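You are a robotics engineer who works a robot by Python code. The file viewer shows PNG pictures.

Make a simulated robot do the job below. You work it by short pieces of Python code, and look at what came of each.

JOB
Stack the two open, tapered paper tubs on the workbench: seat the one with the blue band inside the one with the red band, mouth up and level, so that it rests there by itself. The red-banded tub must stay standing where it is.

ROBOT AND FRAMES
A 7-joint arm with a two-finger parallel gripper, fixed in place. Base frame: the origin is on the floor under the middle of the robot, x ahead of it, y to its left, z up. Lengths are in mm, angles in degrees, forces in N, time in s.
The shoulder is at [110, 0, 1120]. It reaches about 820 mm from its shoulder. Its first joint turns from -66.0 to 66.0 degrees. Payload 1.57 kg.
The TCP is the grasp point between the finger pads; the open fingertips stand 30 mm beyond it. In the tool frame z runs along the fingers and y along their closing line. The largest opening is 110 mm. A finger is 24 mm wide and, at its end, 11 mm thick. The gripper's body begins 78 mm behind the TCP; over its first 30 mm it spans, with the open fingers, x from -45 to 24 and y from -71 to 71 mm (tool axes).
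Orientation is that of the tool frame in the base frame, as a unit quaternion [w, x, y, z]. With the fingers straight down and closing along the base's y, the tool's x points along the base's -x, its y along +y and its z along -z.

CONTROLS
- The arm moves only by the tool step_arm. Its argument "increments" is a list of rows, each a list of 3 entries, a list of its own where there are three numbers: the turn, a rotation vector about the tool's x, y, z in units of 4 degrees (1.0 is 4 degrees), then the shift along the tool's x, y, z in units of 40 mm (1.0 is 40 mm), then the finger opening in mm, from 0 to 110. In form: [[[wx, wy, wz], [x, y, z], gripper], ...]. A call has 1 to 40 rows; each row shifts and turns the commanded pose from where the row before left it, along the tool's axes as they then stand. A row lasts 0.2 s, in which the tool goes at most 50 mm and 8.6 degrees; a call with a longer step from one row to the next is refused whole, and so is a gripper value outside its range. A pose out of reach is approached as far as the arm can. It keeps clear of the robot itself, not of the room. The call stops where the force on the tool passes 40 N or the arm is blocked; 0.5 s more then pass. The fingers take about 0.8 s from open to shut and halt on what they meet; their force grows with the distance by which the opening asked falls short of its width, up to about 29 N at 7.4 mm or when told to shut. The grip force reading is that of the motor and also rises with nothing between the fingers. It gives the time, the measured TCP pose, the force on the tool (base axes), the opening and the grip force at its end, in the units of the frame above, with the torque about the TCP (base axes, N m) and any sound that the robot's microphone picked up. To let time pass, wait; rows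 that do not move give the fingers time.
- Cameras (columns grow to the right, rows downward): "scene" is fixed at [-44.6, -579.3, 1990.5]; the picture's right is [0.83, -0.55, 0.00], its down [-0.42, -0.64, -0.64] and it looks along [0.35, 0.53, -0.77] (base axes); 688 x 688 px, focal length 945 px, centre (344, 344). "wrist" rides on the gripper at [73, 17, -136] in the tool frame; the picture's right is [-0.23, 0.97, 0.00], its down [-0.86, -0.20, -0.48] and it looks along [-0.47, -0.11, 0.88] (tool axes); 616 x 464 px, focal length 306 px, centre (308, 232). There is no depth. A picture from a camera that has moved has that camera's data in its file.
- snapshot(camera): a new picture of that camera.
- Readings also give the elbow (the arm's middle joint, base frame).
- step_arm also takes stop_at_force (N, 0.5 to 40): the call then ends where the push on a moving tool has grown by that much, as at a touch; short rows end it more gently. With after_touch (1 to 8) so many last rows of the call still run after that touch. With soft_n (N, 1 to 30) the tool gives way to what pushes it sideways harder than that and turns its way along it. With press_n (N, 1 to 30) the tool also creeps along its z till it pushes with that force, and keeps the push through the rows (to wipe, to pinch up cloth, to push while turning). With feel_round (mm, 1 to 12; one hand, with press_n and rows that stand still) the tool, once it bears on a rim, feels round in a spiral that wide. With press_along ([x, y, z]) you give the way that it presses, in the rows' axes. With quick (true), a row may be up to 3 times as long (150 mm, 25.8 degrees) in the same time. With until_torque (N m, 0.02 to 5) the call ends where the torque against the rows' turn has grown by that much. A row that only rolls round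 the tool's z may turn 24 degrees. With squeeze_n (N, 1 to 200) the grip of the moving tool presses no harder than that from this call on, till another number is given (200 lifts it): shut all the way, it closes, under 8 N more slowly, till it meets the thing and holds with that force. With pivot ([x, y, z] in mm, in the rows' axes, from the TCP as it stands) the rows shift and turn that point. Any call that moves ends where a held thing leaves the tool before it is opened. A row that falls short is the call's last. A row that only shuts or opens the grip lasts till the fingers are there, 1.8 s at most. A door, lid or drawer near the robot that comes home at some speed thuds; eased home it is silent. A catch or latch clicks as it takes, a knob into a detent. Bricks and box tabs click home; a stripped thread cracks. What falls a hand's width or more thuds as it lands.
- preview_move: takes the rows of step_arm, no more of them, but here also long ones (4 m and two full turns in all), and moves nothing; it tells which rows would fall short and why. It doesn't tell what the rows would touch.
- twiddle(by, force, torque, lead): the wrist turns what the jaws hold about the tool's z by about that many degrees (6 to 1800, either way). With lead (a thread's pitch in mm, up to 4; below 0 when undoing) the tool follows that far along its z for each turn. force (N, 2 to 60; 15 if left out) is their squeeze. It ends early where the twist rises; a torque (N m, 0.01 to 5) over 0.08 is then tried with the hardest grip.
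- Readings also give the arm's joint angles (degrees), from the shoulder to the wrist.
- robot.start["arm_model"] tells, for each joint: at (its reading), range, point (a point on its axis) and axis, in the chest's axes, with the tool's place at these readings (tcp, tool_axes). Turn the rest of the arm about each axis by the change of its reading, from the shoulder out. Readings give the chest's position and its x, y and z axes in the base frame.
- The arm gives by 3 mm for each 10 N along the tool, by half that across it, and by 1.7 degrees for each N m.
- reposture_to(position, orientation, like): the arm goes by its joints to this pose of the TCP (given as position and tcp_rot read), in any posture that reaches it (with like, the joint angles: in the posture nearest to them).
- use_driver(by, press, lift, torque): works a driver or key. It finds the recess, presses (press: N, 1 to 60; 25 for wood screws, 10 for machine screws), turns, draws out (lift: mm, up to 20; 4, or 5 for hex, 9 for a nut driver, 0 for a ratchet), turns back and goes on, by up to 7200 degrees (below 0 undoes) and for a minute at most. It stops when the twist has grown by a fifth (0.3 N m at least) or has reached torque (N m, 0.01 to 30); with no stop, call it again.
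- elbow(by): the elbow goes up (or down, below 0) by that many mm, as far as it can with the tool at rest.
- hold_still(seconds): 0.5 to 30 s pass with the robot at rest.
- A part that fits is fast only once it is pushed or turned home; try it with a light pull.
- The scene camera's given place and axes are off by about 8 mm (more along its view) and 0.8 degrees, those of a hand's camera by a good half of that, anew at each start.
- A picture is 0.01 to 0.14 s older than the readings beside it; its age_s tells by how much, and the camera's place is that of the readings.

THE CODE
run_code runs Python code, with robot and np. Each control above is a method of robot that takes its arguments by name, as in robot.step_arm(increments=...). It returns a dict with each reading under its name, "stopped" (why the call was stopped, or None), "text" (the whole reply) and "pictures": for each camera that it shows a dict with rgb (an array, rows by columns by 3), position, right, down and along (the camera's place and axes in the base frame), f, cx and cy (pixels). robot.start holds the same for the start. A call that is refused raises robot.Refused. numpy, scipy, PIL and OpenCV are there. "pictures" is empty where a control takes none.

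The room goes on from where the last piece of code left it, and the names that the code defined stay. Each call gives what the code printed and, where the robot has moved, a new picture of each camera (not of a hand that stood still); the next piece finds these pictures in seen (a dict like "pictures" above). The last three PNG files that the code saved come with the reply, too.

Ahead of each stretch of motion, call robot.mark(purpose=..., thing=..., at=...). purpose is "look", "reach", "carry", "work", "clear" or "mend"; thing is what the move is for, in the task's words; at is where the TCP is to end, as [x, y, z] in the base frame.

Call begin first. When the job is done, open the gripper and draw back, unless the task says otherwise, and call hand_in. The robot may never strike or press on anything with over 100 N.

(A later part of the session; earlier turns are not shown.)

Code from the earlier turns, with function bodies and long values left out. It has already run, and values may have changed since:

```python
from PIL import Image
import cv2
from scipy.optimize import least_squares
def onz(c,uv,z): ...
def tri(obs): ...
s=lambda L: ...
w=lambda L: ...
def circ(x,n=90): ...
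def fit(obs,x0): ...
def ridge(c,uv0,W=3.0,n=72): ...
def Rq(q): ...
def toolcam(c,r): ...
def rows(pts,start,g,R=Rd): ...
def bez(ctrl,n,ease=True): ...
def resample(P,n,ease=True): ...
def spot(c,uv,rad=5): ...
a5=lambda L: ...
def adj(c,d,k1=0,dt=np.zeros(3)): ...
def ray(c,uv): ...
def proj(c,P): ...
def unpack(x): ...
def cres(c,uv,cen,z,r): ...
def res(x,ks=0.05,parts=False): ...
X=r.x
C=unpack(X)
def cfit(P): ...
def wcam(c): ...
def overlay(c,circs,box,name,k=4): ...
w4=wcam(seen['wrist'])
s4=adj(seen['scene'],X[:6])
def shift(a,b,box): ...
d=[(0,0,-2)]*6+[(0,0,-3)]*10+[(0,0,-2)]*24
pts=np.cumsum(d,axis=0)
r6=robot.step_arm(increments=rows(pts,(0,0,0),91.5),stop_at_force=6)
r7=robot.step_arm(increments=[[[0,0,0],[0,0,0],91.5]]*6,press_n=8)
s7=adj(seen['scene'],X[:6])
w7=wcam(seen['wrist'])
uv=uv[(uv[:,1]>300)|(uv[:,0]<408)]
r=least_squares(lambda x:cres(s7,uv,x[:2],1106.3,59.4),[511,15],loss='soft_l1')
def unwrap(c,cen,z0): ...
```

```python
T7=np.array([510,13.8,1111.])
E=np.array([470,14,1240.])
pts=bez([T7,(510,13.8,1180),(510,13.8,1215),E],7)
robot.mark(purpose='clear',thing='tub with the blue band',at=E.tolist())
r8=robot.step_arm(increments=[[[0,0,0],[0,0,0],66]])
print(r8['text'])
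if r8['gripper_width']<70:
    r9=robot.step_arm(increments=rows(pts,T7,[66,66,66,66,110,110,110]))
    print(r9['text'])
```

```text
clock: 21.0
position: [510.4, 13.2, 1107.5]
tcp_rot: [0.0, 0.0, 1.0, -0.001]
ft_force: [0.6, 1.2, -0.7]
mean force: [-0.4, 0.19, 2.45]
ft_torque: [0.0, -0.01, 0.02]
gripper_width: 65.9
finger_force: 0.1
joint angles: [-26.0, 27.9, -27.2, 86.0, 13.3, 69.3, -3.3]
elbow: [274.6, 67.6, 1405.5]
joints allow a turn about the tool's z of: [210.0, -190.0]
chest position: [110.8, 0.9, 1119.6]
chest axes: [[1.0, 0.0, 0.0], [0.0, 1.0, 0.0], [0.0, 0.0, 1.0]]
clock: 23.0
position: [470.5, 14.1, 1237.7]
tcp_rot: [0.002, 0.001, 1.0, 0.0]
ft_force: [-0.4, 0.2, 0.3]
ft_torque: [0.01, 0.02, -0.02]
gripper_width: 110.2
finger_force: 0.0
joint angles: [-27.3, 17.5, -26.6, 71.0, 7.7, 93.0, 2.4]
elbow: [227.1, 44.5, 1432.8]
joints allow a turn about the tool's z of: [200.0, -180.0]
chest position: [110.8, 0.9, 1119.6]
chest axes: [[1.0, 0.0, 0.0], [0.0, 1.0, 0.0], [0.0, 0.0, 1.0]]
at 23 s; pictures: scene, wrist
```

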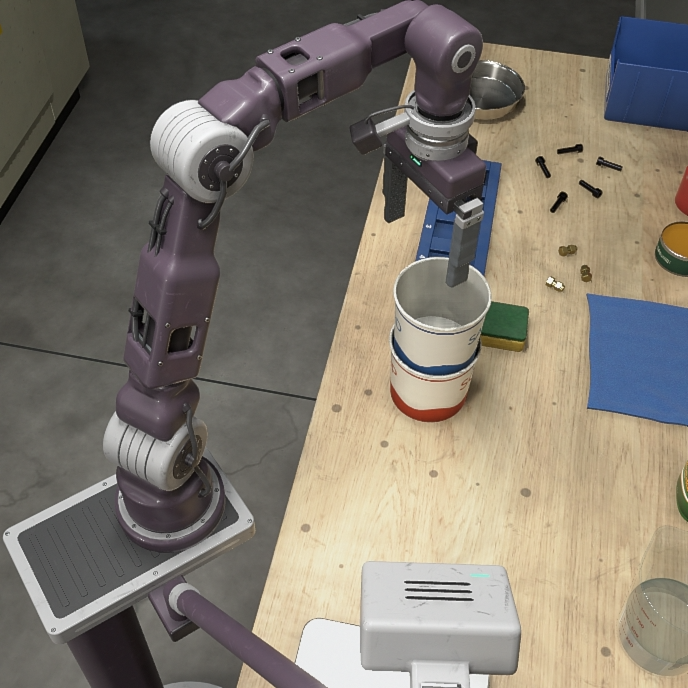

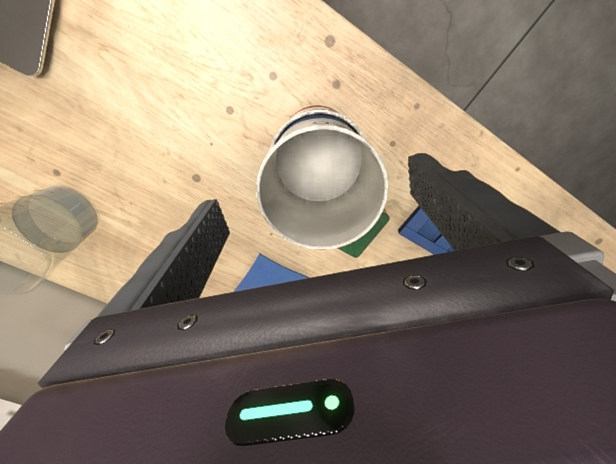

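```python
s9=adj(seen['scene'],X[:6]);w9=wcam(seen['wrist'])
print(shift(s4,s9,(388,385,470,425)),shift(s7,s9,(392,315,455,365)))
cs=[((511.2,15.4,1010.4,59.4),(255,0,0)),((511.2,15.4,1106.3,59.4),(0,0,255))]
overlay(s9,cs,(370,240,520,430),'a.png',5)
overlay(w9,cs,(240,90,410,260),'b.png',5)
```

```text
(0.999, array([-0.11, -0.02], dtype=float32)) (0.954, array([-0.23, -0.48], dtype=float32))
at 23 s; pictures: a.png, b.png
```

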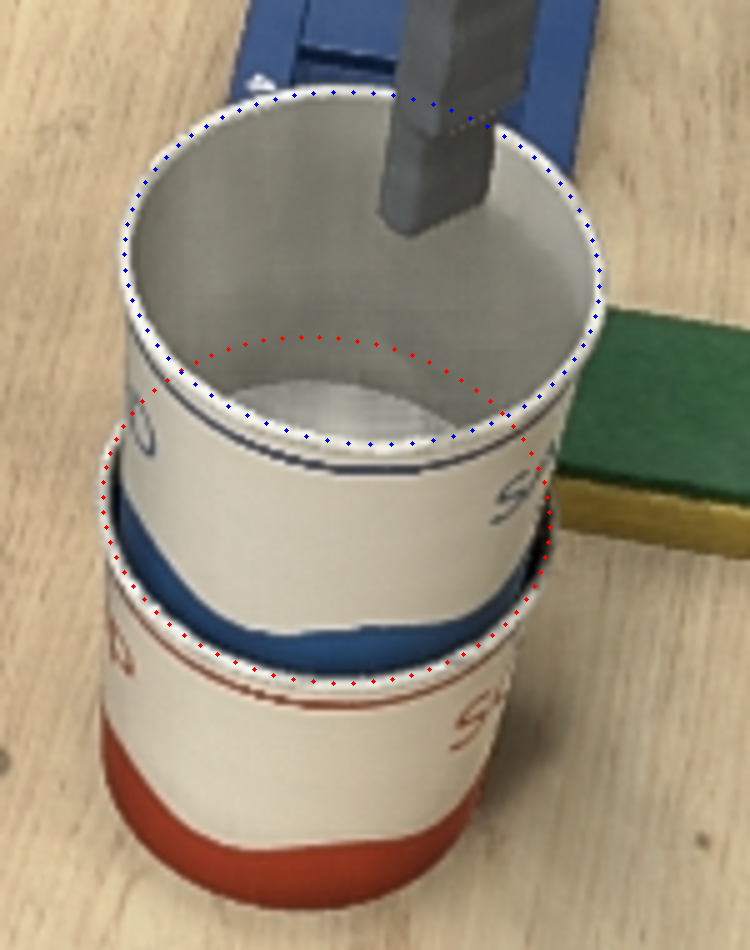

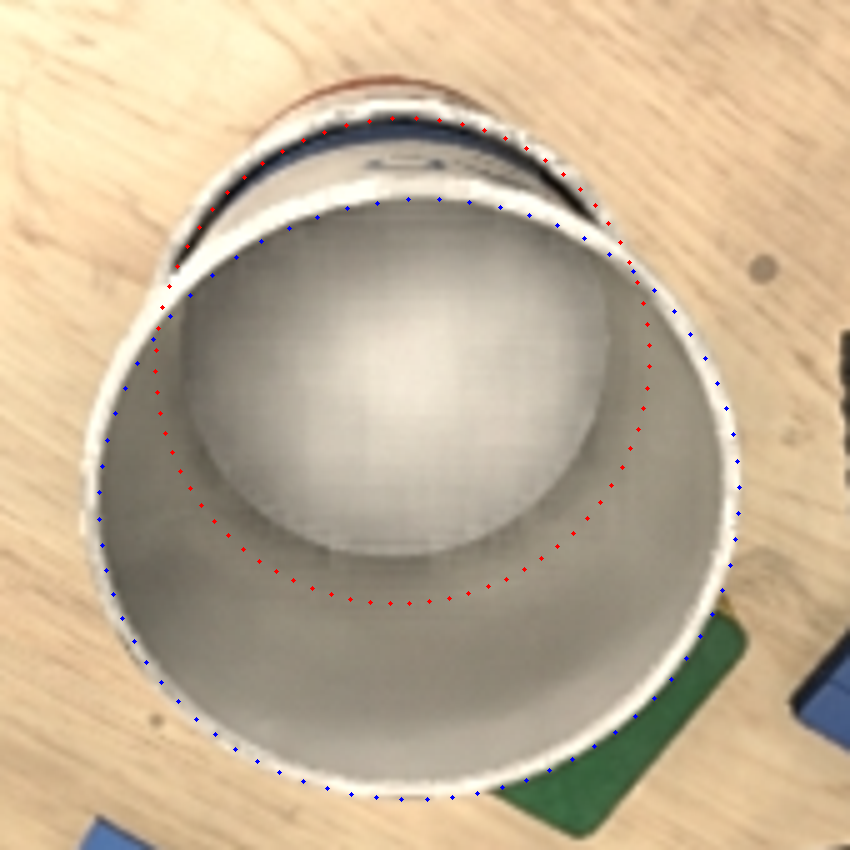

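Request:
hand_in()

```text
Handed in.
```

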